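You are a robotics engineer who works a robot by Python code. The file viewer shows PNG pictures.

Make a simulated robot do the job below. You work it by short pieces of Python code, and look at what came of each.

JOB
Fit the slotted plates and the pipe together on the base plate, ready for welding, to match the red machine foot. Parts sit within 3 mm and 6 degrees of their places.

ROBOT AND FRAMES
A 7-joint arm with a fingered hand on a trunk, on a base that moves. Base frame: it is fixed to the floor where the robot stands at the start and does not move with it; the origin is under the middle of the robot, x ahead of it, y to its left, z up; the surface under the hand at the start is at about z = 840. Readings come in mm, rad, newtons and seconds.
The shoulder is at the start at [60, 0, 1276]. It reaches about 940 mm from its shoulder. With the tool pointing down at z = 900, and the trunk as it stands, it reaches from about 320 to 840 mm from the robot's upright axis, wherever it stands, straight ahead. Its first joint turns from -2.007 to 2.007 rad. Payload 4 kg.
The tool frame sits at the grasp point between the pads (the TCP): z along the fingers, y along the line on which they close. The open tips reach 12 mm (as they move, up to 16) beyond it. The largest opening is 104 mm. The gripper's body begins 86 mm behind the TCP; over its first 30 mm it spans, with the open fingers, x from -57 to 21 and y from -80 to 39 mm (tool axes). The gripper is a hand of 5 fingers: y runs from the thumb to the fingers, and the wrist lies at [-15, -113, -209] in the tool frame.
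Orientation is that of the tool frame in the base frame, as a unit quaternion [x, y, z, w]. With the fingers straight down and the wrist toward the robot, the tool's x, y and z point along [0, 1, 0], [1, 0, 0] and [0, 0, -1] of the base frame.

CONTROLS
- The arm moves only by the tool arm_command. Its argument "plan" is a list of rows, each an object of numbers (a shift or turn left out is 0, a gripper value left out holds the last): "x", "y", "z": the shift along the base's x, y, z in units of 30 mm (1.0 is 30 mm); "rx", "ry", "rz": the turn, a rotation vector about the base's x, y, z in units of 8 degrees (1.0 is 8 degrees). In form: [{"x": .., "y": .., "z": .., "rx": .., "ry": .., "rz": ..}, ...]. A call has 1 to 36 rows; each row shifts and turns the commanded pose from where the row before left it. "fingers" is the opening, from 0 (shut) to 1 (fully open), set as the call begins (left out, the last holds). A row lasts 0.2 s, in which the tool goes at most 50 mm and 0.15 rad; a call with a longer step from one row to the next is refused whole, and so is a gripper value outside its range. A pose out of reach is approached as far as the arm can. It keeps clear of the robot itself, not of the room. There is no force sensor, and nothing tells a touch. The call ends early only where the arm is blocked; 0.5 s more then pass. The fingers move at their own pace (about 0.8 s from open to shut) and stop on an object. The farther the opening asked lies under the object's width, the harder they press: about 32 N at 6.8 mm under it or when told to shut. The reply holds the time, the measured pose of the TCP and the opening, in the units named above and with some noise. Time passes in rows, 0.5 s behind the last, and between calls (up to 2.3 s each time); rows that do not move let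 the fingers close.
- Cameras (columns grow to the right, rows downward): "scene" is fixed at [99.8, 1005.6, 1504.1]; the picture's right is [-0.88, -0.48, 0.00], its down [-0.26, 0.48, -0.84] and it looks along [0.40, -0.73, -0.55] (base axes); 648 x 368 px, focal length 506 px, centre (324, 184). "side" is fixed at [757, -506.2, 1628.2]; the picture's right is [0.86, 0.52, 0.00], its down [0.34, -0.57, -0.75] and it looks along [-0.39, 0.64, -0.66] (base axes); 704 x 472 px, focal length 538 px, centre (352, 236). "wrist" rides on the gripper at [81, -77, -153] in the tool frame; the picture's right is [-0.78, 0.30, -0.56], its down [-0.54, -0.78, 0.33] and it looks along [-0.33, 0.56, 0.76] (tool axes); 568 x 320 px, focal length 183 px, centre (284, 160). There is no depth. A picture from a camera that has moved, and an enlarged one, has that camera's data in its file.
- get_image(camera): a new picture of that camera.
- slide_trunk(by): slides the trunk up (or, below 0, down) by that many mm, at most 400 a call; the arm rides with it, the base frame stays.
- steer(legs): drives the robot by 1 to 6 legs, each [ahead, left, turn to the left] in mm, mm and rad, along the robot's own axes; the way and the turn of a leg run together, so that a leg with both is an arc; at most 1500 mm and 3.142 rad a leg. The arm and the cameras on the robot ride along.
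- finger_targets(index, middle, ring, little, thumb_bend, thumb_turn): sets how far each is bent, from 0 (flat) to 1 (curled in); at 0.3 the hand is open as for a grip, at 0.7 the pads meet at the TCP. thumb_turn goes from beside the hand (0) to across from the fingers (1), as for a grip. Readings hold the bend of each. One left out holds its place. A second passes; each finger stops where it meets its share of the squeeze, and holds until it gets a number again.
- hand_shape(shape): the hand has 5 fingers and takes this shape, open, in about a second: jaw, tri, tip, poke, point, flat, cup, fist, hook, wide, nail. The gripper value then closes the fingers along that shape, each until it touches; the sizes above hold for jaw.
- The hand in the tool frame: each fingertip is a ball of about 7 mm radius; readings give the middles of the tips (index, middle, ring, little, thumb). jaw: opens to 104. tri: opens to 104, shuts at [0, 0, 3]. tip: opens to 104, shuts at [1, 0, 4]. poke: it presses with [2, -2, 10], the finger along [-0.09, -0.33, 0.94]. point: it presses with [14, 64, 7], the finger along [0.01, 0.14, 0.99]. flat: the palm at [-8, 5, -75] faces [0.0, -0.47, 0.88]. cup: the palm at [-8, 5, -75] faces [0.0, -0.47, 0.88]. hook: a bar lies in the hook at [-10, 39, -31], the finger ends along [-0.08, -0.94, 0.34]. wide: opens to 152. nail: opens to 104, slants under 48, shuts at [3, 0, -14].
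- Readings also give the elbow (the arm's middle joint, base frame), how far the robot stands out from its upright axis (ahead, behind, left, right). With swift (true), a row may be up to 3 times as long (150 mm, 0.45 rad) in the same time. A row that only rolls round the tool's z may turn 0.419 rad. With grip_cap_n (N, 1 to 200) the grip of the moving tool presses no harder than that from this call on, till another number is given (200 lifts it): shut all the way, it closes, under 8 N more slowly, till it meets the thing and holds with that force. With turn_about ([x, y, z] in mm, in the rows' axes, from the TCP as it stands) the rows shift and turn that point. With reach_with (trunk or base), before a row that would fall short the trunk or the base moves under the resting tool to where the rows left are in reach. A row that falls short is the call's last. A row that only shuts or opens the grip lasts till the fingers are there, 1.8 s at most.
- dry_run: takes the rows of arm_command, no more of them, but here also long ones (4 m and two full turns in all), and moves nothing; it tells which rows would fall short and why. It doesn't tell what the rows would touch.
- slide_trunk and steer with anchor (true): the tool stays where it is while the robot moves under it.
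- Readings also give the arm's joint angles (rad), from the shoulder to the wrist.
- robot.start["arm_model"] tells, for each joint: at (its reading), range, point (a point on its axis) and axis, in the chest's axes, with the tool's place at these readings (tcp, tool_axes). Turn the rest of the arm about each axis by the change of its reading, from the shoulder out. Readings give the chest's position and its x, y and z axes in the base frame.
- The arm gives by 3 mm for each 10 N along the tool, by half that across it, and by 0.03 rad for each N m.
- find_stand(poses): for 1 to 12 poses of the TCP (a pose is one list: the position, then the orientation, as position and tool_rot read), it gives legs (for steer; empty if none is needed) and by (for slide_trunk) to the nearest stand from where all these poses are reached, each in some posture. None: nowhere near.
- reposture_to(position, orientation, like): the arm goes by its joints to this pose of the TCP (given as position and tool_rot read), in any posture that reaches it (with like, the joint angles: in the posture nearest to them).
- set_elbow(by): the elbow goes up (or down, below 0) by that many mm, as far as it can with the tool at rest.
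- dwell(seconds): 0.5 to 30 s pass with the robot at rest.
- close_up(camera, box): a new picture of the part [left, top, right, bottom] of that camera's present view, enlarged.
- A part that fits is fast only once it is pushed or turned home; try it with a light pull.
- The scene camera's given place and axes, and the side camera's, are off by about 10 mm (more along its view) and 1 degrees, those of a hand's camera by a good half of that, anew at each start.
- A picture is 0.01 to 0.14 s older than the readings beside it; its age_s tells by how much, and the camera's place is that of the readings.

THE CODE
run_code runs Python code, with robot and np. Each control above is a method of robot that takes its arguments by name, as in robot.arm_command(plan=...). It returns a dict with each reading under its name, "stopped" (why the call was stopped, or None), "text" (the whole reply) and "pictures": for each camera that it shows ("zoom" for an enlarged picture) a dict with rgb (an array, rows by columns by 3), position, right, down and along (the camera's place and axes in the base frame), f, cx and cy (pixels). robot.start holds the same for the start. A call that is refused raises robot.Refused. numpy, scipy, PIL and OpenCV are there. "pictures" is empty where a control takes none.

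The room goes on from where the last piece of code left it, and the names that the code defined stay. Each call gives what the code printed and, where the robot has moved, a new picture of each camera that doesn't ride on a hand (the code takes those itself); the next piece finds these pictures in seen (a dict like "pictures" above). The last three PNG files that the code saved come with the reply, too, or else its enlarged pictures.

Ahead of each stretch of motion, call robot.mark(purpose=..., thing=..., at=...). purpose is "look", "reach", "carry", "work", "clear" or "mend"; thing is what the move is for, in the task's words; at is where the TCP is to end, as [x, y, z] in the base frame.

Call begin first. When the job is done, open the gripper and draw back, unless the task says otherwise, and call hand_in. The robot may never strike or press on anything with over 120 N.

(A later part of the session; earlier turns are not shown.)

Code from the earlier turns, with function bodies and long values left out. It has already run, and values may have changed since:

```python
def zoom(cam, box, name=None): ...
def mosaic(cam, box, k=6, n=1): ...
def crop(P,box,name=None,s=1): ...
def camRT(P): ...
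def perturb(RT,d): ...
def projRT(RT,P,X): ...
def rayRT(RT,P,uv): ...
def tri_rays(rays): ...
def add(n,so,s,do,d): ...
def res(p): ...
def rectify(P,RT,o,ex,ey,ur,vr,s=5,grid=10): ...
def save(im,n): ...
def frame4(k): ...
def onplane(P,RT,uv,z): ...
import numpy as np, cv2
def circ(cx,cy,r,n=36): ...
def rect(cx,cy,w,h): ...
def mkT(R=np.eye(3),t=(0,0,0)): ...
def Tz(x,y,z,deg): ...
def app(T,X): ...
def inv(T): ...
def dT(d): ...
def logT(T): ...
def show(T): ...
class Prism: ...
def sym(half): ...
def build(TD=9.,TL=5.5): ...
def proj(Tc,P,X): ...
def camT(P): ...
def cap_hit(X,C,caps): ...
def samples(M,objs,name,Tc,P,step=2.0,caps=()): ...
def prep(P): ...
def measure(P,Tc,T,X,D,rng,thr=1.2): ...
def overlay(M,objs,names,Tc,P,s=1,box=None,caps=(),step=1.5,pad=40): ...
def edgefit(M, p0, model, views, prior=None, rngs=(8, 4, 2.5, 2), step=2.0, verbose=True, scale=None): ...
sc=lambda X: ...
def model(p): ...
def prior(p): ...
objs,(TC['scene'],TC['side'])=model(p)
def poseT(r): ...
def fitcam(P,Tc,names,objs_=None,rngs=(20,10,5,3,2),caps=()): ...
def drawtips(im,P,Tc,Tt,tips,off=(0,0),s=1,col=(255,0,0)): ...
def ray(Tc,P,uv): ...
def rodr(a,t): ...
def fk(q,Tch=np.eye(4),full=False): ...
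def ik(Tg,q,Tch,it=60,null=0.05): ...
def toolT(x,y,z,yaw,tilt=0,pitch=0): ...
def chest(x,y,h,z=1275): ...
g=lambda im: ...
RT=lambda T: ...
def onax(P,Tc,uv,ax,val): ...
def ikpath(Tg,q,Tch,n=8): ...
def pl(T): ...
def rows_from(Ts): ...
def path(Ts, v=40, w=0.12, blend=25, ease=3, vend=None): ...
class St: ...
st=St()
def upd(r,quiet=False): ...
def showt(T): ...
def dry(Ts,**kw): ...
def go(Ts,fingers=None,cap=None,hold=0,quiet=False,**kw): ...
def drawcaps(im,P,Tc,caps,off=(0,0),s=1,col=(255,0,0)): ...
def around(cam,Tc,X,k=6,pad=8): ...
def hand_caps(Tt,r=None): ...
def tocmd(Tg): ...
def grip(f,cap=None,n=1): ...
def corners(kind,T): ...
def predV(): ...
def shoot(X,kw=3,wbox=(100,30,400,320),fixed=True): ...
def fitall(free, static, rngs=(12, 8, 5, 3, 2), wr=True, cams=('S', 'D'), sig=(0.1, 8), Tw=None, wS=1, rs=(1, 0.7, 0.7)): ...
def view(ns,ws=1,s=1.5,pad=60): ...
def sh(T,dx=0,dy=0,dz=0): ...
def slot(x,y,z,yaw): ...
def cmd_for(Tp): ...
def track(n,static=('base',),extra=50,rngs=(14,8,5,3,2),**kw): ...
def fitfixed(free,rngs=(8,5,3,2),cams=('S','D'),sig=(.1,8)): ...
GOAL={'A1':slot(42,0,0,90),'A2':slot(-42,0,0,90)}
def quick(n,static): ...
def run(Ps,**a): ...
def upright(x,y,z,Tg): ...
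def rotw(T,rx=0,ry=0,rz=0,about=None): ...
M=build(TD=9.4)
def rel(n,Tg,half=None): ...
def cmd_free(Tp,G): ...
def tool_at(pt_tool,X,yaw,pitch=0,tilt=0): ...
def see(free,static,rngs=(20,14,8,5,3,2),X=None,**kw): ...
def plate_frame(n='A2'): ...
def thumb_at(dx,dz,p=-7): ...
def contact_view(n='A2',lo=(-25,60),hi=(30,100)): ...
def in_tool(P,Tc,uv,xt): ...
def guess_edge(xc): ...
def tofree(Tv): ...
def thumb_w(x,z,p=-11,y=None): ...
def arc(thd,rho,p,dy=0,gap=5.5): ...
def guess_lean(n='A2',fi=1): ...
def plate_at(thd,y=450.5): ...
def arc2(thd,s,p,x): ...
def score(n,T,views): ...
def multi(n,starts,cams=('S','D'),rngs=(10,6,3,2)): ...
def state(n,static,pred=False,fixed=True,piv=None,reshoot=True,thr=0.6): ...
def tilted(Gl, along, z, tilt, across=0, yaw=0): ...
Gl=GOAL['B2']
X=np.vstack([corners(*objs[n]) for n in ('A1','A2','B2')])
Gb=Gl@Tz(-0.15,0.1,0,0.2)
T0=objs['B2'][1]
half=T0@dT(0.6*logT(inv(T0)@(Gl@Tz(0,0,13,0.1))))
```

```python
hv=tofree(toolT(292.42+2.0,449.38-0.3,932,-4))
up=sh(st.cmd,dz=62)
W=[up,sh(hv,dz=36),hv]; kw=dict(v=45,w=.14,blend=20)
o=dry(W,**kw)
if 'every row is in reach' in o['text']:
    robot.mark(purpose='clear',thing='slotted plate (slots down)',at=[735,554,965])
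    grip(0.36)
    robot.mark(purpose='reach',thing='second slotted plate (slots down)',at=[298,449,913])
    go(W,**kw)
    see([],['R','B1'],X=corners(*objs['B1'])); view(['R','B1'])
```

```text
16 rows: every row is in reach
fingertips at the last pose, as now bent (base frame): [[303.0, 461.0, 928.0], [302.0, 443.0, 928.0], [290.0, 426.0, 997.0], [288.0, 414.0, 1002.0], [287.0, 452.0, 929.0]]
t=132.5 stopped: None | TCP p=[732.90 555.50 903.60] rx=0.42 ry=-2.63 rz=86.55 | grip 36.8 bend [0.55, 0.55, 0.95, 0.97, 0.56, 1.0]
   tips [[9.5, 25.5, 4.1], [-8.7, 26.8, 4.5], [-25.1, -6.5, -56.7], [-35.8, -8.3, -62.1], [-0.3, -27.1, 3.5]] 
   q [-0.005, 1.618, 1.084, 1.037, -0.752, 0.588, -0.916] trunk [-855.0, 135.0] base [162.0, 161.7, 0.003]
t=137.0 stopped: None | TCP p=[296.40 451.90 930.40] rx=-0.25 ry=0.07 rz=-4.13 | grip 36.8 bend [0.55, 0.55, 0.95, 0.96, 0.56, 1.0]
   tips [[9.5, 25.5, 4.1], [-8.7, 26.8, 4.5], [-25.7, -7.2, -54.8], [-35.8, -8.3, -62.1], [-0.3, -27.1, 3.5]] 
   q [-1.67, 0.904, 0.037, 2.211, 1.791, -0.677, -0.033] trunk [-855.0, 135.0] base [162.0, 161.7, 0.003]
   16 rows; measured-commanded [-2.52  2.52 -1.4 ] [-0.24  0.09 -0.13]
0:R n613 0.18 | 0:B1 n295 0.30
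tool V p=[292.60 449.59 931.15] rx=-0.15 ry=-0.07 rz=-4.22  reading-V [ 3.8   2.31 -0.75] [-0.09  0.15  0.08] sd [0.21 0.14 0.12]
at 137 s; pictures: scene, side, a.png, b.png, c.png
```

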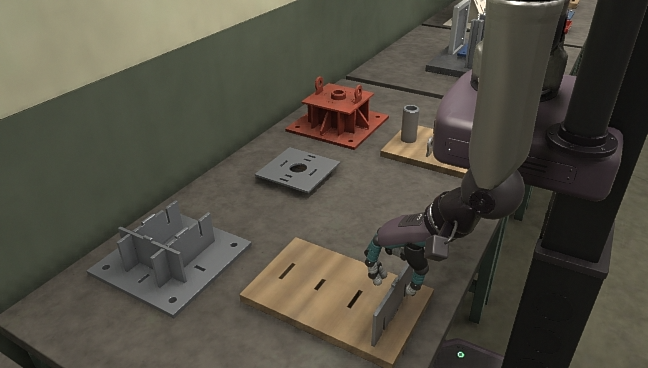

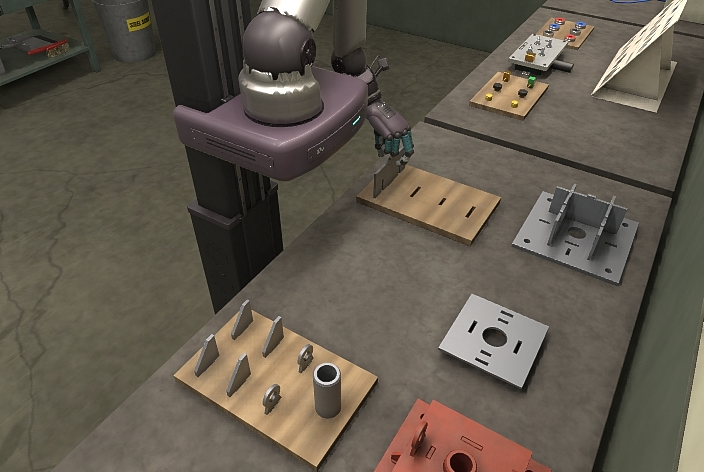

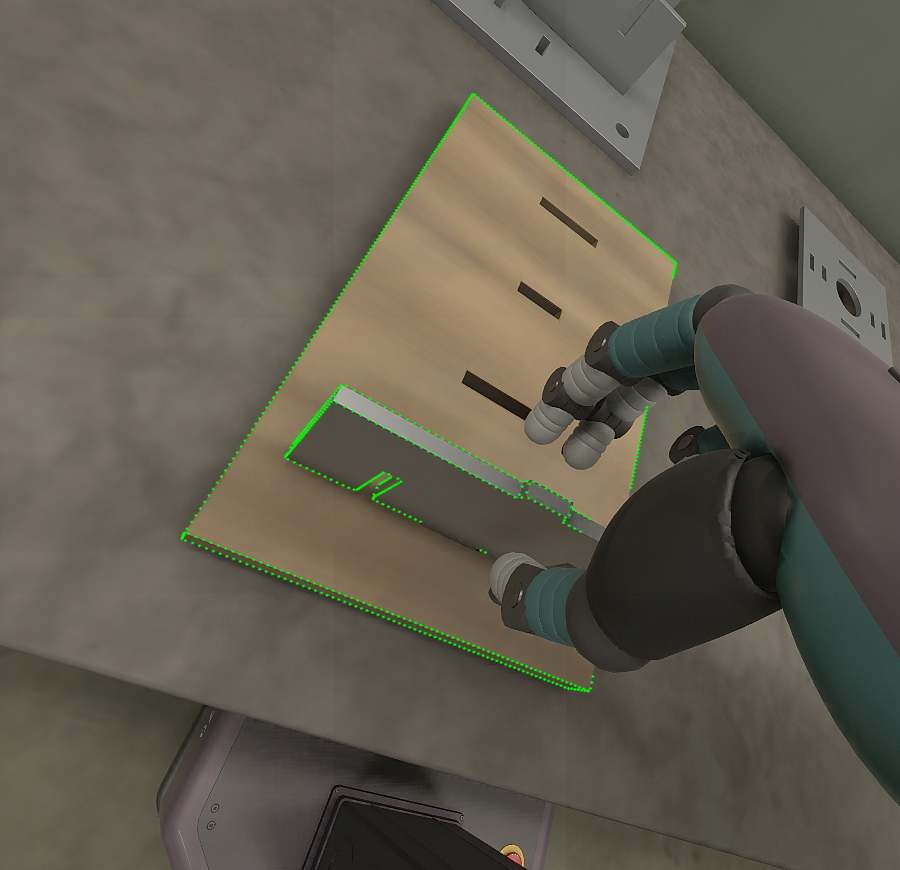

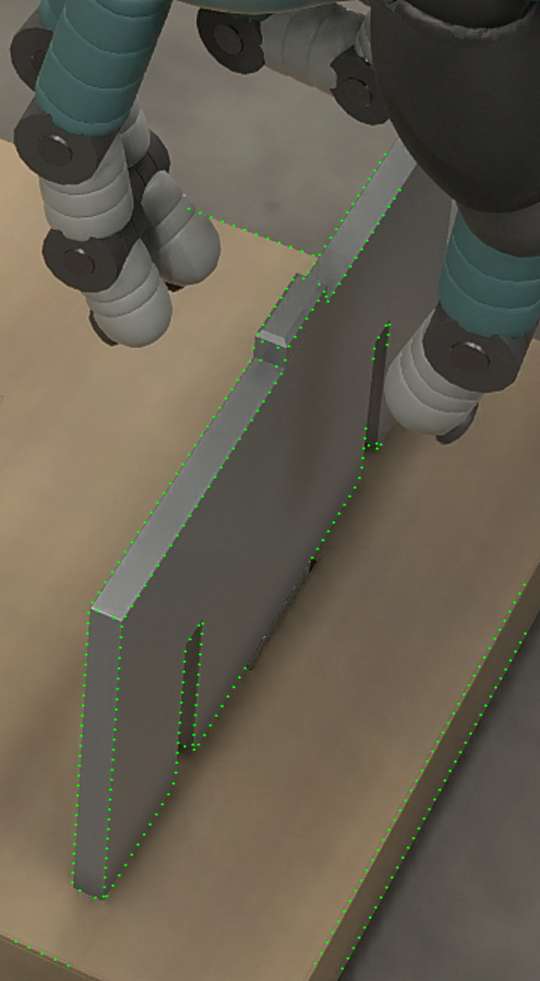

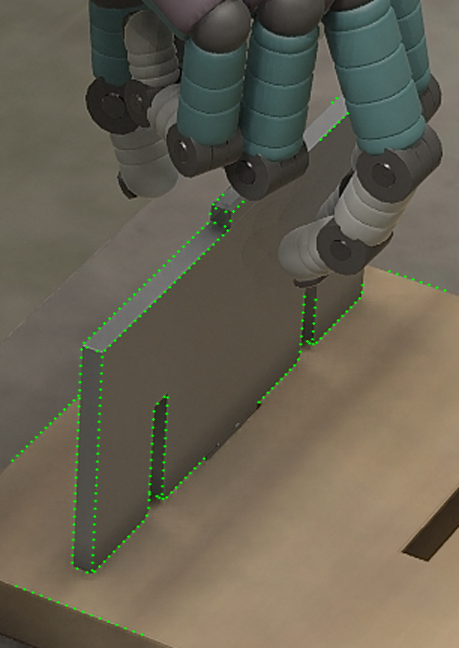

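```python
go([tocmd(toolT(292.42+1.2,449.38-0.4,912.6,-4))],v=15,ease=2)
grip(0.01,cap=16)
st.G=inv(predV())@objs['B1'][1]
state('B1',['R'],pred=False)
if st.score>0.6 and abs(st.G[0,3])<3:
    robot.mark(purpose='carry',thing='second slotted plate (slots down)',at=[732,470,905])
    go([sh(st.cmd,dz=22)],v=6,ease=2)
    state('B1',['R'],pred=True)
view(['B1'])
```

```text
t=138.2 stopped: None | TCP p=[299.00 450.60 913.40] rx=-0.08 ry=-0.08 rz=-4.05 | grip 36.8 bend [0.55, 0.55, 0.95, 0.96, 0.56, 1.0]
   tips [[9.5, 25.5, 4.1], [-8.7, 26.8, 4.5], [-25.7, -7.2, -54.8], [-35.8, -8.3, -62.1], [-0.3, -27.1, 3.5]] 
   q [-1.679, 0.972, 0.021, 2.187, 1.738, -0.66, 0.031] trunk [-855.0, 135.0] base [162.0, 161.7, 0.003]
   3 rows; measured-commanded [-0.94  1.83  0.15] [-0.24 -0.14 -0.27]
t=141.0 stopped: None | TCP p=[298.80 450.20 913.20] rx=0.08 ry=-0.08 rz=-4.05 | grip 1.4 bend [0.7, 0.7, 1.0, 1.0, 0.67, 1.0]
   tips [[7.7, 4.5, 4.0], [-9.0, 6.3, 2.7], [-25.6, -5.5, -64.2], [-36.7, -6.5, -69.7], [-1.3, -9.8, 3.0]] 
   q [-1.681, 0.972, 0.021, 2.189, 1.735, -0.658, 0.038] trunk [-855.0, 135.0] base [162.0, 161.7, 0.003]
scores [0.74 0.74 0.74 0.74 0.73 0.73 0.25]
0:R n611 0.17 | 0:B1 n280 0.19 | 1:B1 n300 0.25 | 2:B1 n287 0.20
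tool V p=[294.31 448.47 911.64] rx=-0.06 ry=-0.10 rz=-4.24  reading-V [4.49 1.73 1.56] [0.14 0.01 0.19] sd [0.23 0.14 0.11]
B1 p=[291.73 448.53 858.03] rx=-0.17 ry=-0.04 rz=89.41 sd [0.04 0.05 0.03] [0.07 0.04 0.06]
in hand p=[-0.08 -2.67 53.60] rx=179.92 ry=0.11 rz=-3.65  change [-0.16 -0.19  0.53] [ 0.52 -1.19  1.3 ]
t=143.3 stopped: None | TCP p=[297.80 450.10 934.60] rx=-0.08 ry=-0.08 rz=-4.05 | grip 0.7 bend [0.7, 0.7, 1.0, 1.0, 0.67, 1.0]
   tips [[9.9, 4.1, 3.6], [-8.0, 6.9, 4.0], [-24.2, -4.5, -65.3], [-37.4, -6.0, -70.9], [0.1, -10.5, 1.8]] 
   q [-1.658, 0.894, 0.044, 2.222, 1.782, -0.684, -0.031] trunk [-855.0, 135.0] base [162.0, 161.7, 0.003]
   6 rows; measured-commanded [-2.14  1.33 -0.65] [-0.24 -0.14 -0.27]
scores [0.75 0.32 0.3  0.25 0.24 0.23 0.19]
0:R n614 0.23 | 0:B1 n320 0.24 | 1:B1 n352 0.23 | 2:B1 n292 0.19
tool V p=[294.27 447.59 934.30] rx=-0.14 ry=-0.08 rz=-4.21  reading-V [3.53 2.51 0.3 ] [ 0.06 -0.01  0.16] sd [0.21 0.13 0.12]
B1 p=[288.22 448.07 880.39] rx=3.80 ry=0.01 rz=93.32 sd [0.03 0.05 0.02] [0.07 0.03 0.05]
in hand p=[0.16 -6.14 53.91] rx=-176.13 ry=0.13 rz=-7.53  change [3.95 0.11 3.88] [ 0.46  3.46 -0.3 ]
at 143 s; pictures: scene, side, a.png, b.png, c.png
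```

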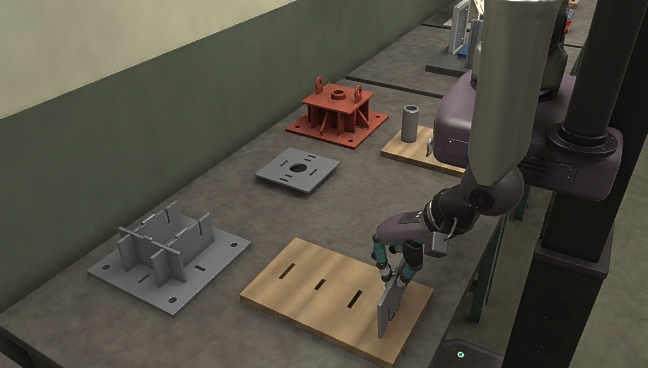

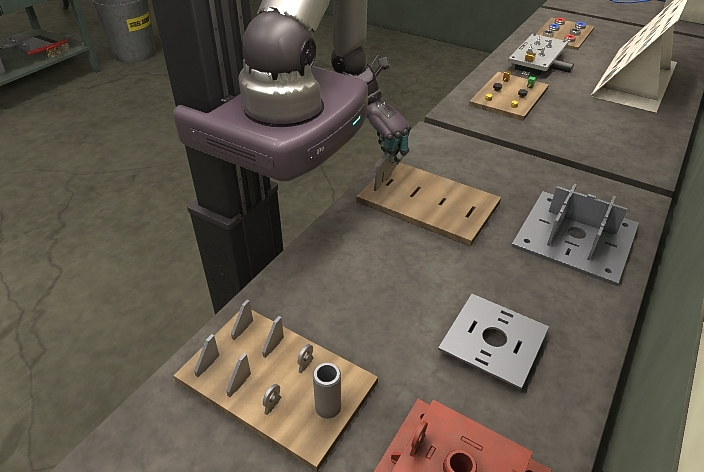

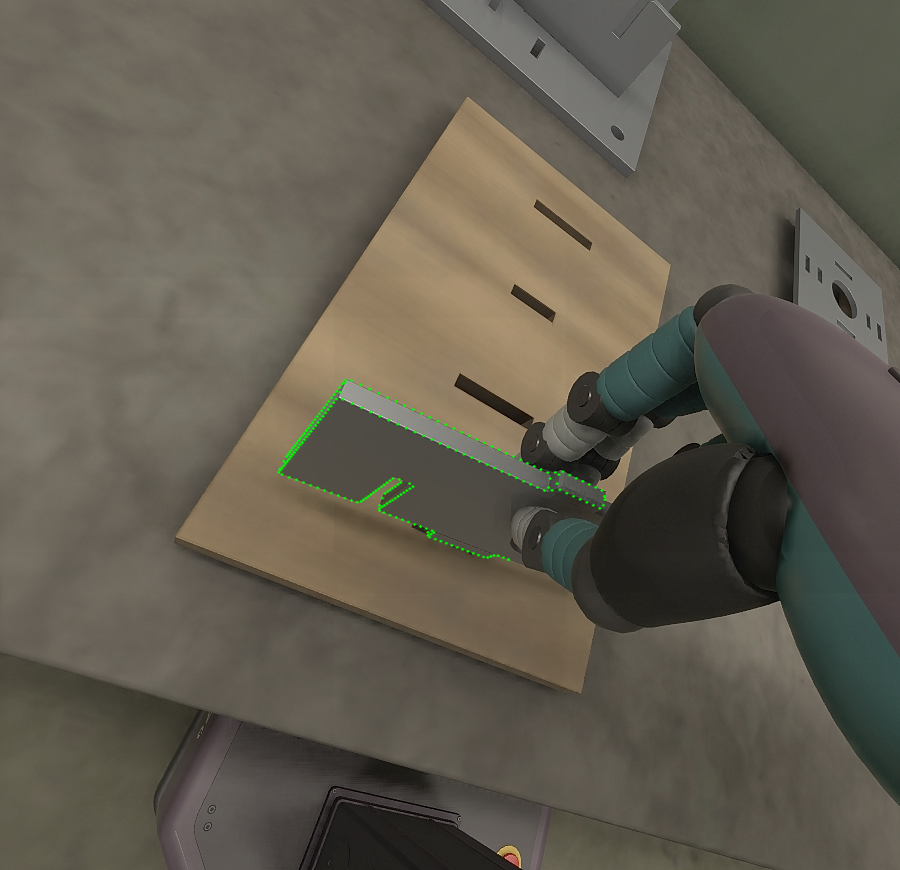

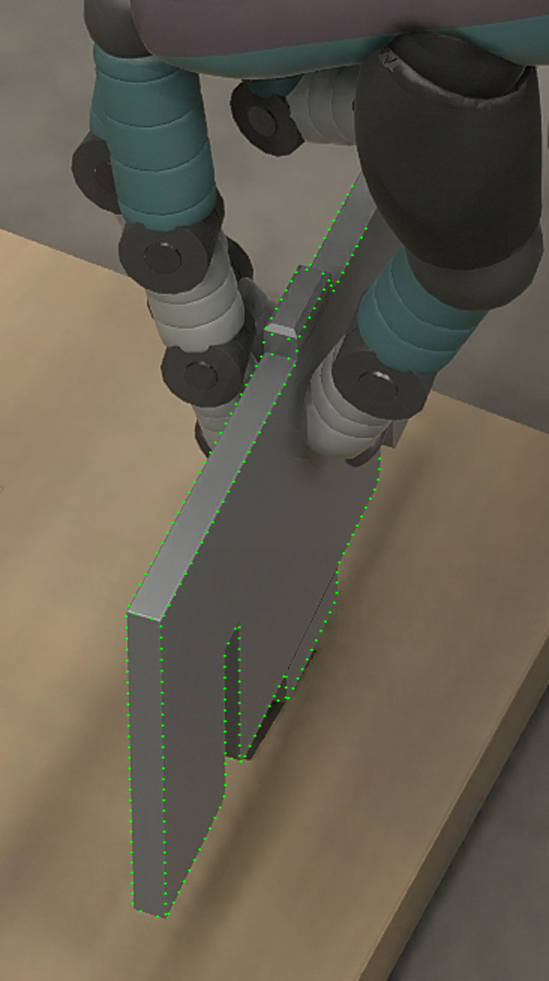

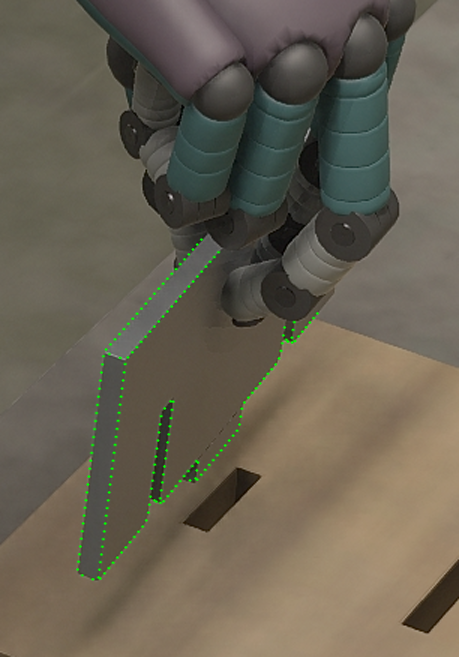

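```python
Gl=GOAL['B1']
W=[cmd_for(Tz(400,455,890,97)),cmd_for(Tz(505,462,917,128)),cmd_for(Tz(595,467,941,163)),cmd_for(Gl@Tz(30,0,91,0)),cmd_for(Gl@Tz(0,0,80,0))]
kw=dict(v=21,w=.09,ease=4,blend=30)
o=dry(W,**kw)
if 'every row is in reach' in o['text']:
    go(W,**kw)
    state('B1',['base','A1','A2','B2'],pred=True); view(['B1','B2','A1','A2','base'])
```

```text
28 rows: every row is in reach
fingertips at the last pose, as now bent (base frame): [[723.0, 479.0, 982.0], [741.0, 480.0, 982.0], [756.0, 462.0, 1050.0], [768.0, 458.0, 1055.0], [731.0, 464.0, 982.0]]
t=150.3 stopped: None | TCP p=[732.10 474.70 986.20] rx=0.38 ry=-3.65 rz=81.84 | grip 0.8 bend [0.71, 0.7, 1.0, 1.0, 0.67, 1.0]
   tips [[8.8, 3.4, 3.7], [-8.9, 6.8, 4.6], [-24.2, -4.5, -65.3], [-37.4, -6.0, -70.9], [-2.0, -11.3, 1.8]] 
   q [-0.29, 1.056, 0.087, 1.351, -2.119, -0.66, 1.222] trunk [-855.0, 135.0] base [162.0, 161.7, 0.003]
   28 rows; measured-commanded [-2.12  2.23  1.17] [-0.08 -0.25 -0.43]
scores [0.68 0.68 0.68 0.68 0.66 0.29 0.28]
0:base n672 0.12 | 0:A1 n199 0.26 | 0:A2 n316 0.29 | 0:B2 n273 0.47 | 0:B1 n320 0.24 | 1:B1 n405 0.24 | 2:B1 n449 0.44
tool V p=[729.34 474.16 985.55] rx=0.41 ry=-3.69 rz=81.82  reading-V [2.76 0.54 0.65] [-0.05 -0.03  0.02] sd [0.12 0.11 0.09]
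B1 p=[729.02 469.58 930.37] rx=1.83 ry=-0.66 rz=-176.81 sd [0.04 0.03 0.03] [0.03 0.04 0.03]
in hand p=[-0.73 -8.12 54.77] rx=-174.47 ry=0.99 rz=-11.31  change [ 1.7  -0.55  3.83] [-0.62  2.01 -1.  ]
B1 vs place: dpos [ 1.33  0.73 80.47] drot [-1.85  0.6   3.82] | tab corners (along, across, height) [-1.21 -1.35 70.92] [-1.27  0.51 71.24]
at 150 s; pictures: scene, side, a.png, b.png, c.png
```

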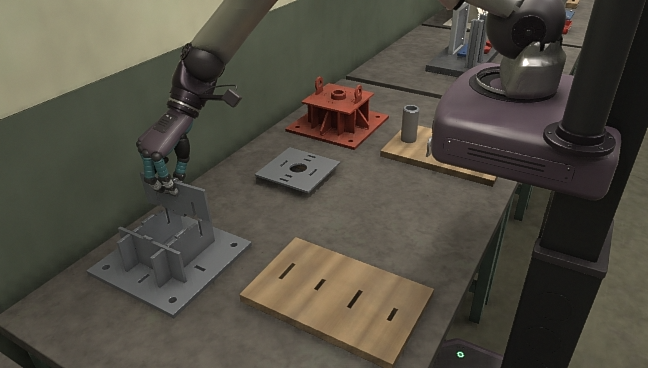

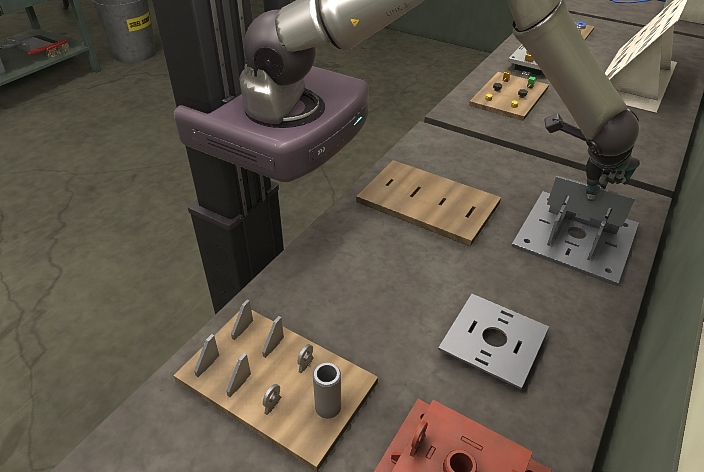

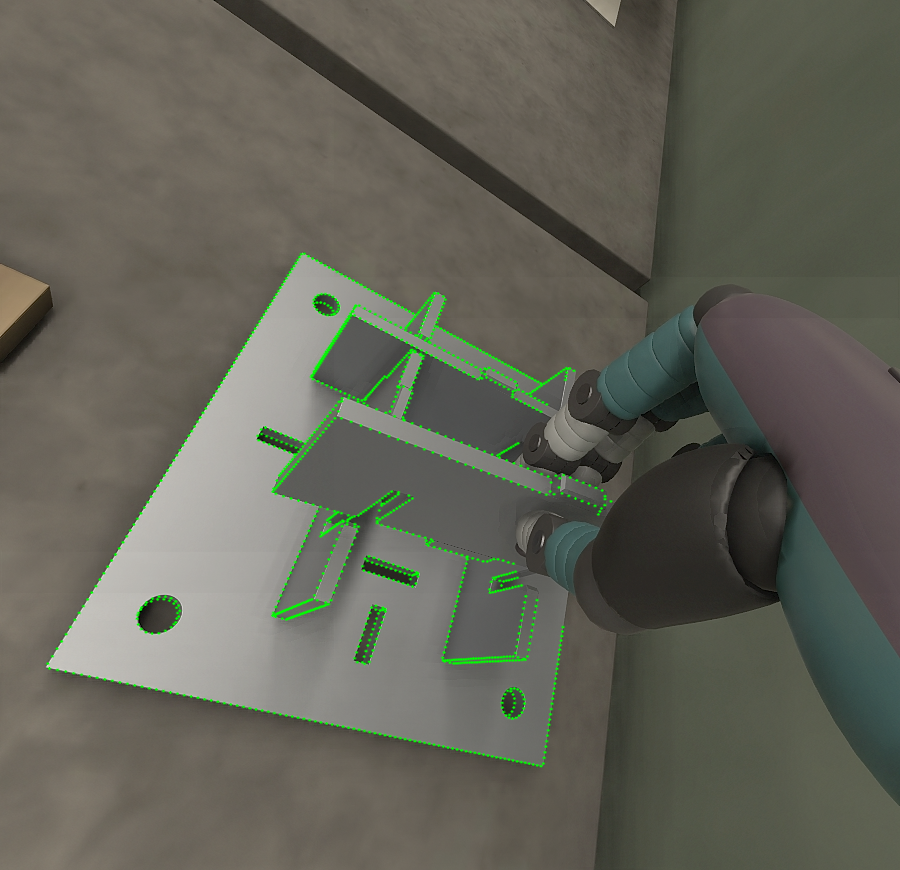

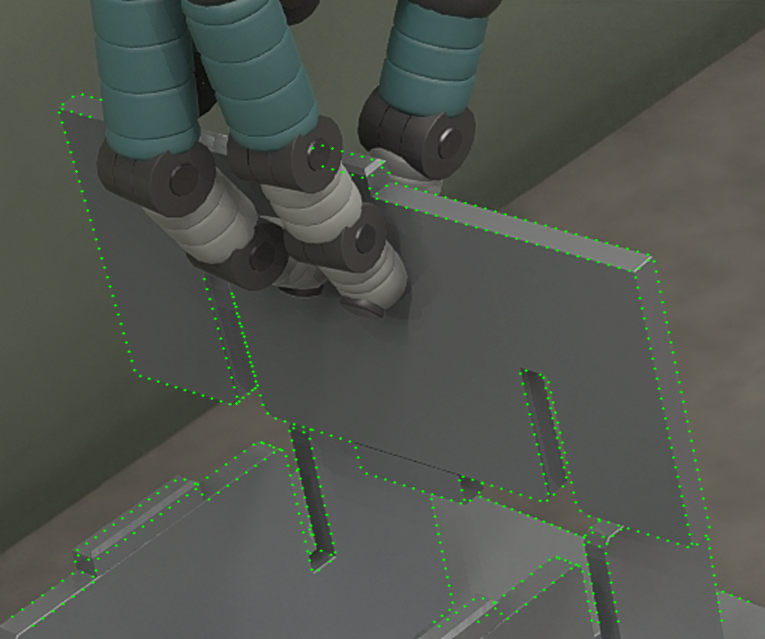

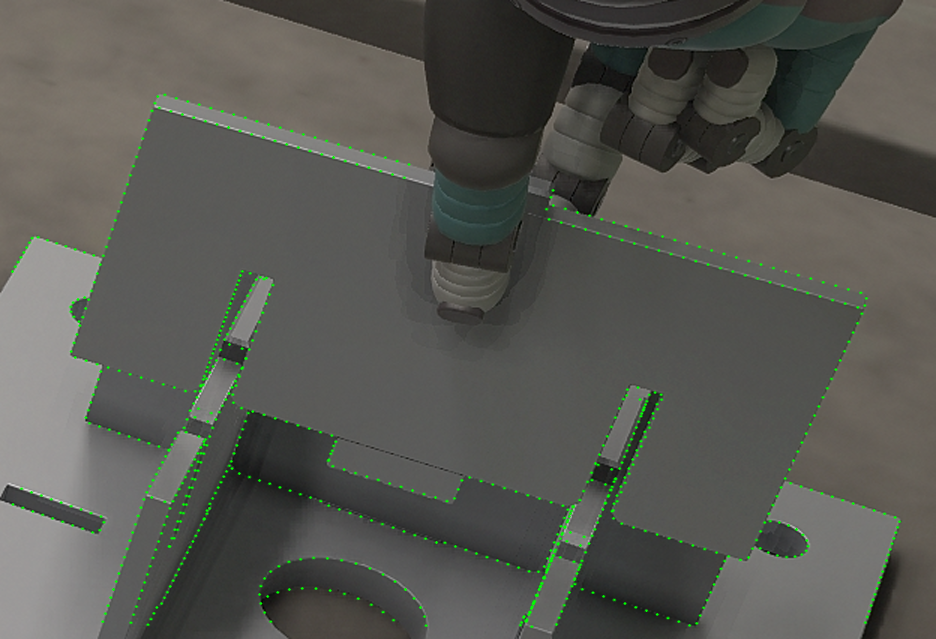

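```python
Gb=Gl@Tz(-0.15,0.1,0,0.2)
go([cmd_for(Gb@Tz(0,0,73,0))],v=4,w=.035,ease=2)
state('B1',['base','A1','A2','B2'],pred=True); view(['B1','B2','A1','A2','base'])
```

```text
t=151.7 stopped: None | TCP p=[731.30 471.10 977.90] rx=0.45 ry=-5.60 rz=78.49 | grip 0.9 bend [0.7, 0.7, 1.0, 1.0, 0.67, 1.0]
   tips [[9.5, 4.0, 4.2], [-9.9, 6.0, 3.4], [-24.2, -4.5, -65.3], [-37.4, -6.0, -70.9], [-1.2, -11.2, 2.3]] 
   q [-0.232, 1.068, 0.159, 1.395, -2.059, -0.586, 1.154] trunk [-855.0, 135.0] base [162.0, 161.7, 0.003]
   4 rows; measured-commanded [-1.37  1.23  0.22] [ 0.    0.12 -0.16]
scores [0.73 0.73 0.73 0.73 0.73 0.73 0.25]
0:base n822 0.16 | 0:A1 n195 0.27 | 0:A2 n328 0.33 | 0:B2 n273 0.53 | 0:B1 n306 0.24 | 1:B1 n364 0.24 | 2:B1 n491 0.39
tool V p=[728.51 471.24 977.05] rx=0.57 ry=-5.74 rz=78.45  reading-V [ 2.79 -0.14  0.85] [-0.16 -0.09  0.03] sd [0.11 0.1  0.08]
B1 p=[729.47 467.90 921.68] rx=0.82 ry=1.58 rz=175.39 sd [0.04 0.03 0.03] [0.03 0.04 0.03]
in hand p=[-2.15 -8.61 54.77] rx=-173.41 ry=-1.45 rz=-7.06  change [ 1.08  1.97 -4.48] [-1.3   0.75 -0.05]
B1 vs place: dpos [ 1.79 -0.95 71.78] drot [-0.88 -1.55 -4.01] | tab corners (along, across, height) [-2.    2.08 62.77] [-2.08  0.13 62.  ]
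at 152 s; pictures: scene, side, a.png, b.png, c.png
```

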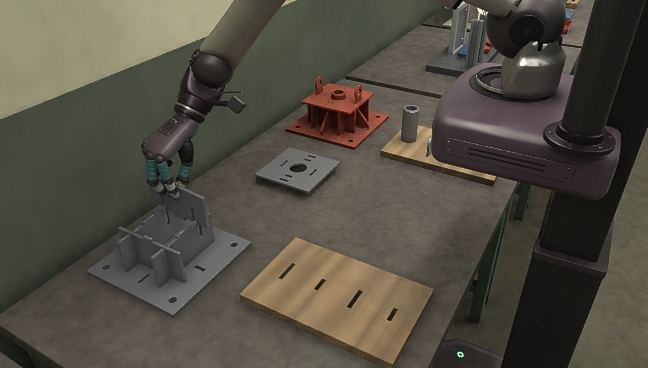

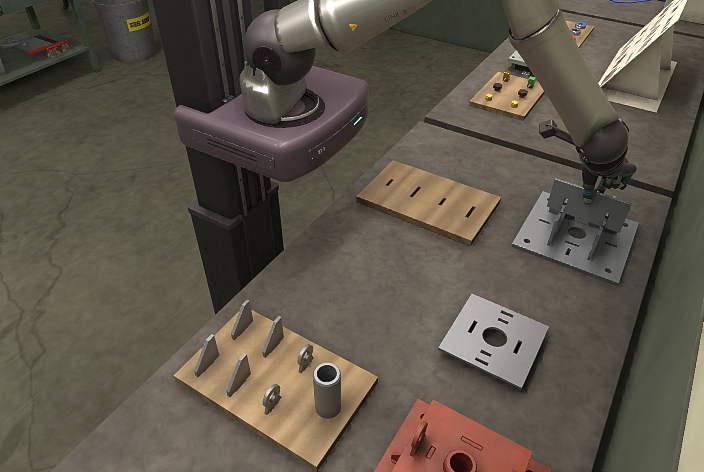

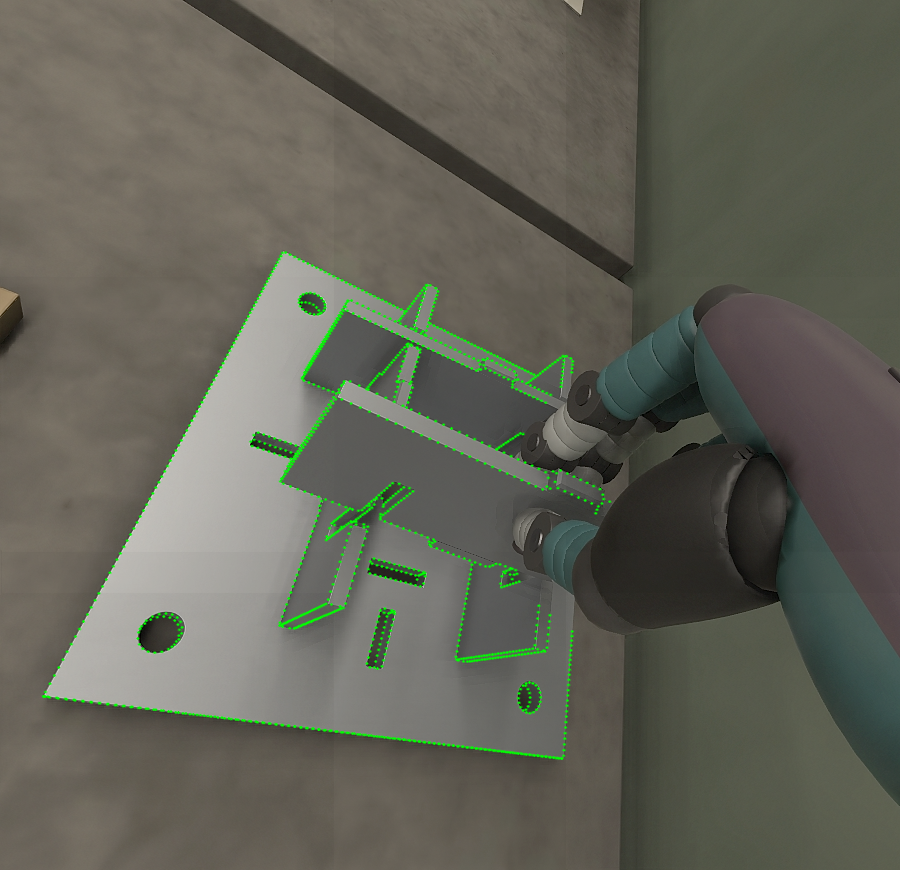

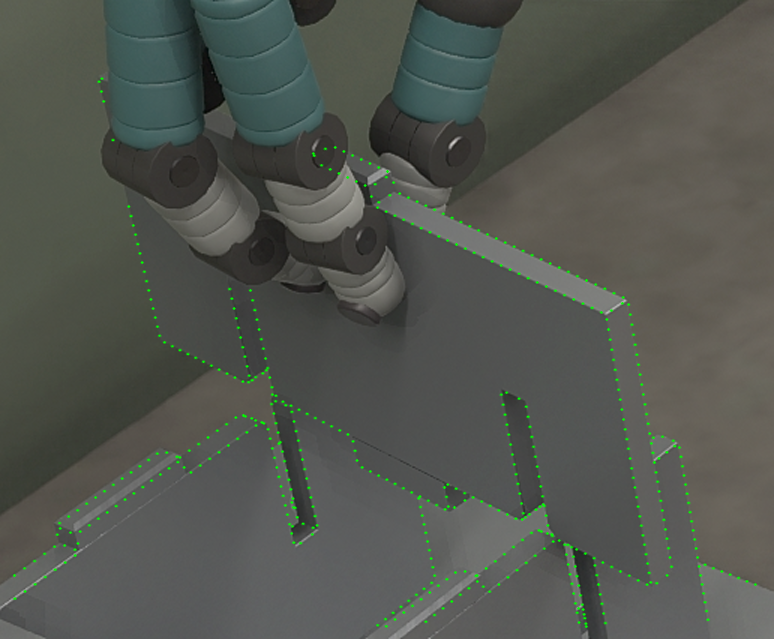

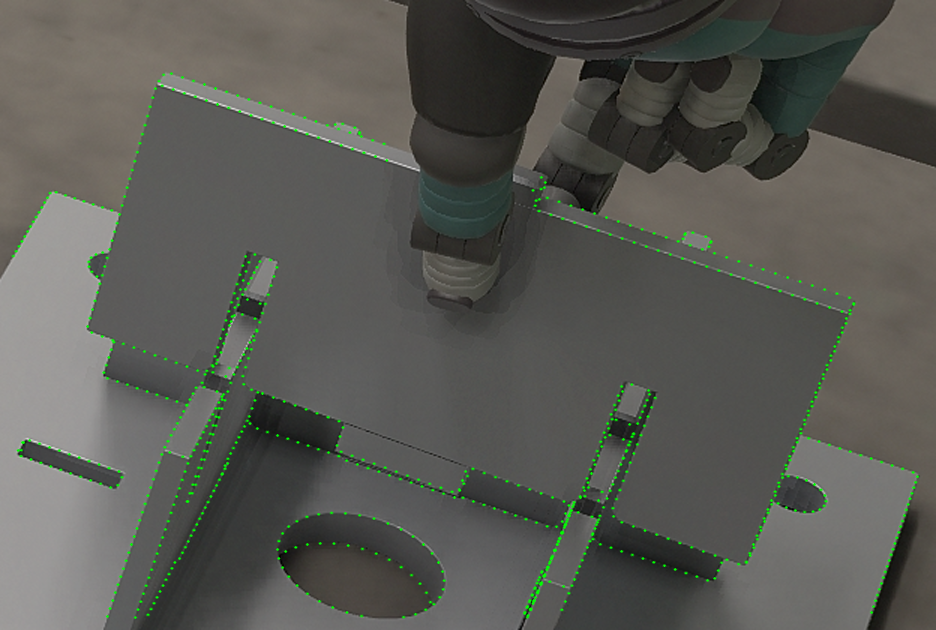

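```python
go([cmd_for(Gb@Tz(0,0,72.5,-0.7)),cmd_for(Gb@Tz(0,0,62,-0.7))],v=3.5,w=.035,ease=1,blend=1)
state('B1',['base','A1','A2','B2'],pred=True); view(['B1','B2','A1','A2','base'])
```

```text
t=153.5 stopped: None | TCP p=[730.00 471.90 968.10] rx=2.04 ry=-6.06 rz=81.85 | grip 0.3 bend [0.7, 0.7, 1.0, 1.0, 0.68, 1.0]
   tips [[8.4, 3.9, 3.2], [-9.9, 6.0, 3.4], [-24.2, -4.5, -65.3], [-37.4, -6.0, -70.9], [-0.8, -10.5, 3.0]] 
   q [-0.236, 1.112, 0.138, 1.335, -2.098, -0.67, 1.162] trunk [-855.0, 135.0] base [162.0, 161.7, 0.003]
   6 rows; measured-commanded [-2.35  2.05  0.15] [-0.18  0.06 -0.14]
scores [0.71 0.71 0.71 0.71 0.71 0.71 0.71]
0:base n810 0.19 | 0:A1 n140 0.28 | 0:A2 n340 0.35 | 0:B2 n234 0.61 | 0:B1 n304 0.27 | 1:B1 n385 0.27 | 2:B1 n442 0.49
tool V p=[727.30 471.50 967.84] rx=2.28 ry=-6.16 rz=81.80  reading-V [2.7  0.4  0.26] [-0.13 -0.22  0.03] sd [0.12 0.11 0.09]
B1 p=[727.59 469.10 912.12] rx=-0.05 ry=0.20 rz=178.45 sd [0.04 0.03 0.03] [0.03 0.04 0.03]
in hand p=[-2.82 -8.30 55.08] rx=-173.67 ry=-1.75 rz=-6.64  change [-0.24  0.26 -0.46] [-0.69 -0.26 -0.3 ]
B1 vs place: dpos [-0.11  0.23 62.22] drot [ 0.04 -0.2  -0.93] | tab corners (along, across, height) [ 0.07 -0.02 52.87] [ 0.07 -0.47 52.77]
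at 154 s; pictures: scene, side, a.png, b.png, c.png
```

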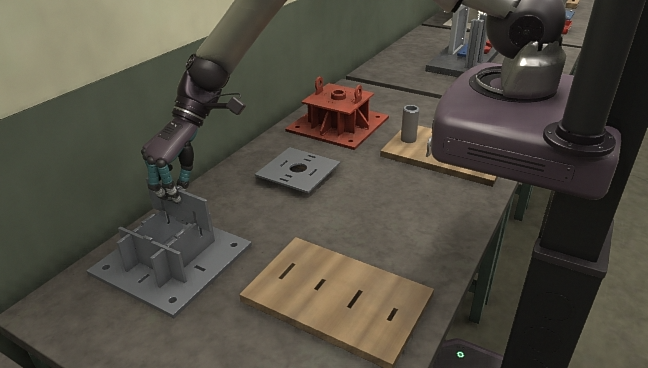

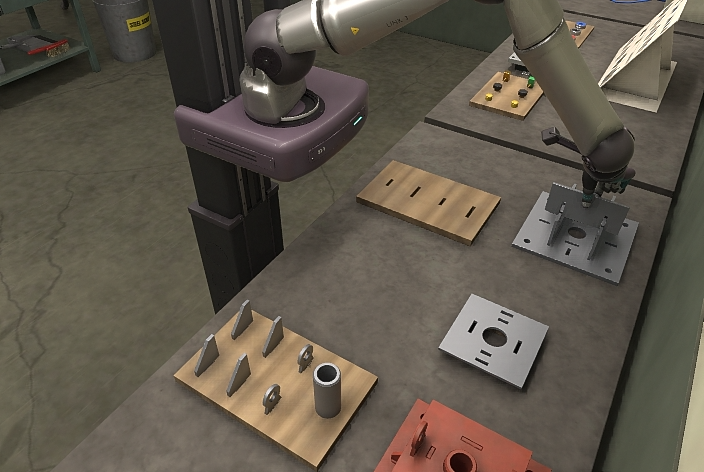

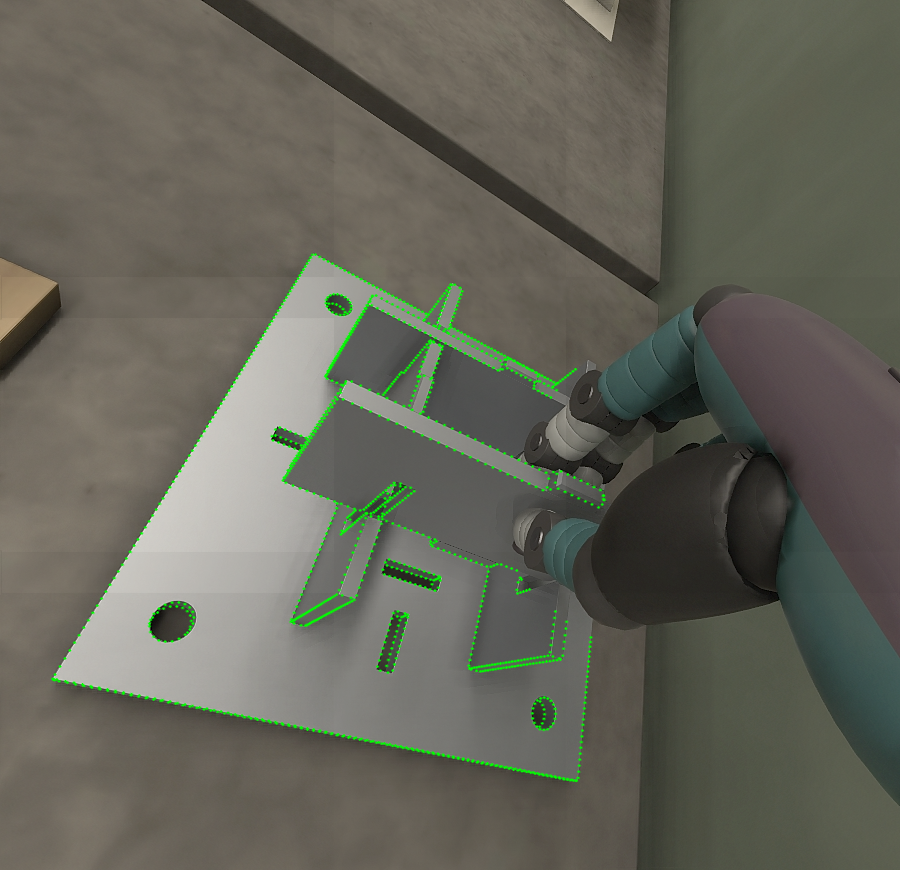

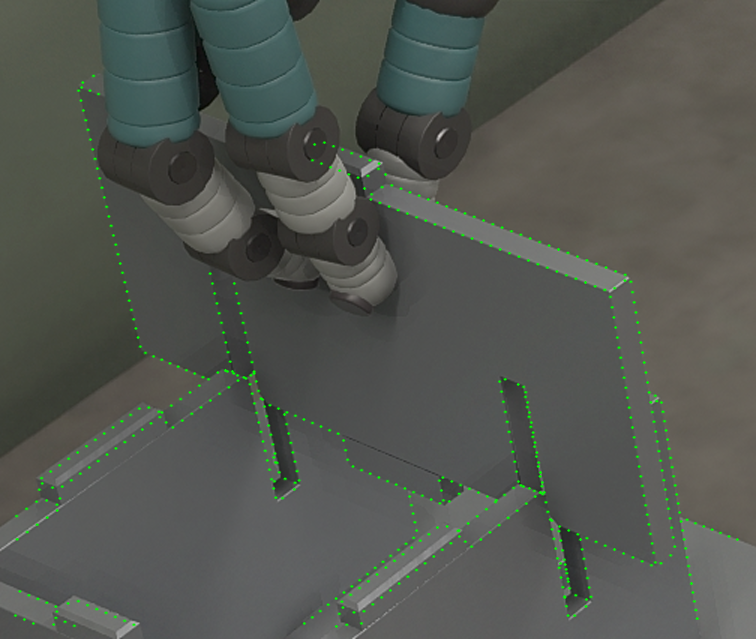

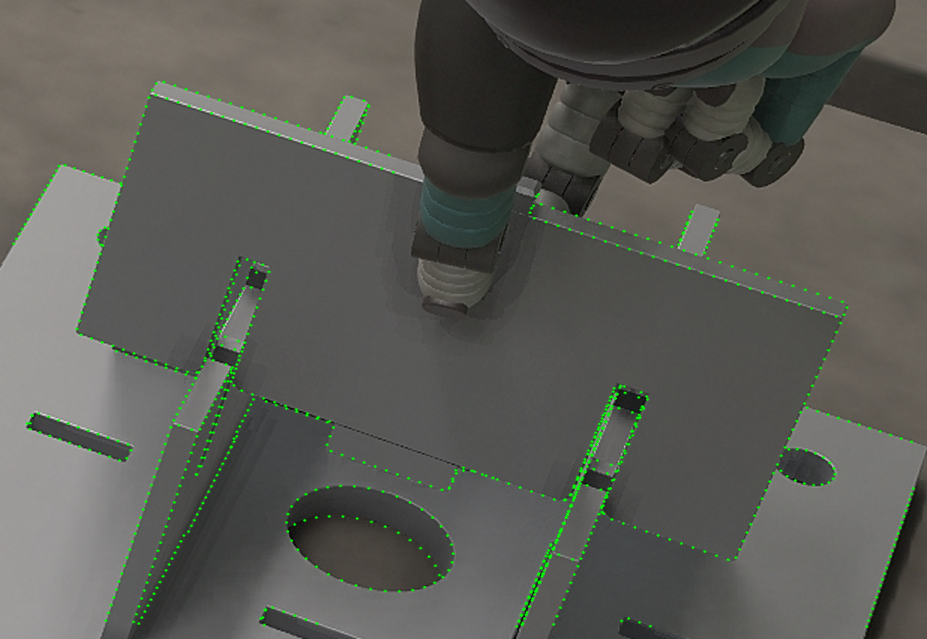

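```python
from matplotlib.path import Path as _P
```

```text
Traceback (most recent call last):
  File "code92", line 2, in <module>
    from matplotlib.path import Path as _P
ModuleNotFoundError: No module named 'matplotlib'
at 154 s; pictures: none, as the robot has not moved
```

```python
def sd_prism(pr,Xl):
    U=Xl@pr.A.T
    d2=np.full(len(U),1e9); 
    out=[]
    for u in U:
        ds=[cv2.pointPolygonTest(np.asarray(pl_,np.float32).reshape(-1,1,2),(float(u[0]),float(u[1])),True) for pl_ in pr.polys]
        d=-ds[0]
        for h in ds[1:]: d=max(d,h)
        dz=max(pr.w0-u[2],u[2]-pr.w1)
        out.append(np.hypot(max(d,0),max(dz,0)) if (d>0 or dz>0) else max(d,dz))
    return np.array(out)
def clear(Tt,names,r=None,o=None,pr=True,caps=None):
    o=o or objs; caps=caps or hand_caps(Tt,r); C=np.array([c for c,_ in caps]); Rr=np.array([x for _,x in caps]); res={}
    for n in names:
        k,T=o[n]; d=np.min([sd_prism(p,app(inv(T),C)) for p in M[k]],0)-Rr; i=np.argmin(d); res[n]=d[i]
        if pr: print('  ',n,'clear %.1f at sphere %d'%(d[i],i),np.round(app(inv(Tt),C[i])))
    return res
clear(Gb@inv(st.G),['A1','A2','B2'])
```

```text
A1 clear 11.9 at sphere 34 [-26.  12. -34.]
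   A2 clear 22.6 at sphere 14 [8. 4. 3.]
   B2 clear 40.8 at sphere 19 [ -9.  35. -30.]
at 154 s; pictures: none, as the robot has not moved
```

```python
ST=['base','A1','A2','B2']
def err(n):
    e=logT(inv(GOAL[n])@objs[n][1]); T=inv(GOAL[n])@objs[n][1]; return T[:3,3],np.degrees(e[:3])
go([cmd_for(Gb@Tz(0,0,56,-0.3)),cmd_for(Gb@Tz(0,0,27,-0.3))],v=6,w=.03,ease=2,blend=1)
state('B1',ST,pred=True); p_,r_=err('B1')
if st.score>.6 and p_[2]<29 and np.abs(r_).max()<2.5:
    T0=objs['B1'][1]; half=T0@dT(0.6*logT(inv(T0)@(Gl@Tz(0,0,p_[2],0.1))))
    go([cmd_for(sh(half,dz=12.5-p_[2]))],v=6,w=.02,ease=1)
    state('B1',ST,pred=True)
view(['B1','B2','A1','A2','base'])
```

```text
t=155.5 stopped: None | TCP p=[729.70 471.70 932.30] rx=2.36 ry=-6.05 rz=82.29 | grip 0.2 bend [0.7, 0.7, 1.0, 1.0, 0.68, 1.0]
   tips [[8.4, 3.9, 3.2], [-9.9, 6.0, 3.4], [-24.2, -4.5, -65.3], [-37.4, -6.0, -70.9], [-0.8, -10.5, 3.0]] 
   q [-0.232, 1.197, 0.145, 1.29, -2.079, -0.658, 1.108] trunk [-855.0, 135.0] base [162.0, 161.7, 0.003]
   8 rows; measured-commanded [-3.07  2.15 -0.43] [-0.11  0.18 -0.49]
scores [0.74 0.74 0.74 0.74 0.74 0.74 0.74]
0:base n741 0.20 | 0:A1 n122 0.46 | 0:A2 n338 0.44 | 0:B2 n254 0.77 | 0:B1 n245 0.33 | 1:B1 n291 0.20 | 2:B1 n415 0.29
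tool V p=[727.50 470.91 932.41] rx=2.33 ry=-6.10 rz=82.33  reading-V [ 2.2   0.79 -0.11] [-0.05  0.04 -0.03] sd [0.12 0.11 0.07]
B1 p=[727.61 468.70 876.58] rx=-0.08 ry=0.04 rz=179.17 sd [0.05 0.03 0.03] [0.03 0.05 0.04]
in hand p=[-2.65 -8.10 55.23] rx=-173.74 ry=-1.63 rz=-6.81  change [-0.08 -0.1   0.19] [ 0.15 -0.23 -0.12]
B1 vs place: dpos [-0.08 -0.17 26.68] drot [ 0.08 -0.04 -0.21] | tab corners (along, across, height) [ 0.07  0.21 17.29] [ 0.07  0.11 17.27]
t=156.6 stopped: None | TCP p=[730.70 471.10 918.70] rx=2.44 ry=-5.93 rz=82.87 | grip 0.2 bend [0.7, 0.7, 1.0, 1.0, 0.68, 1.0]
   tips [[8.4, 3.9, 3.2], [-9.9, 6.0, 3.4], [-24.2, -4.5, -65.3], [-37.4, -6.0, -70.9], [-0.8, -10.5, 3.0]] 
   q [-0.22, 1.227, 0.166, 1.265, -2.108, -0.651, 1.112] trunk [-855.0, 135.0] base [162.0, 161.7, 0.003]
   4 rows; measured-commanded [-2.14  1.41  0.15] [-0.17  0.24 -0.09]
scores [0.74 0.74 0.74 0.74 0.74 0.74 0.74]
0:base n739 0.23 | 0:A1 n109 0.49 | 0:A2 n325 0.44 | 0:B2 n252 0.83 | 0:B1 n245 0.34 | 1:B1 n270 0.18 | 2:B1 n401 0.35
tool V p=[728.16 470.87 918.89] rx=2.37 ry=-5.97 rz=82.78  reading-V [ 2.54  0.23 -0.19] [-0.03  0.08  0.1 ] sd [0.11 0.11 0.06]
B1 p=[727.93 468.61 862.92] rx=-0.03 ry=-0.28 rz=179.25 sd [0.05 0.03 0.03] [0.04 0.05 0.04]
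in hand p=[-2.34 -8.08 55.37] rx=-173.83 ry=-1.40 rz=-6.40  change [-0.08 -0.27 -0.38] [ 0.31 -0.07 -0.13]
B1 vs place: dpos [ 0.24 -0.26 13.03] drot [ 0.03  0.28 -0.13] | tab corners (along, across, height) [-0.2   0.28  3.56] [-0.2   0.22  3.7 ]
at 157 s; pictures: scene, side, a.png, b.png, c.png
```

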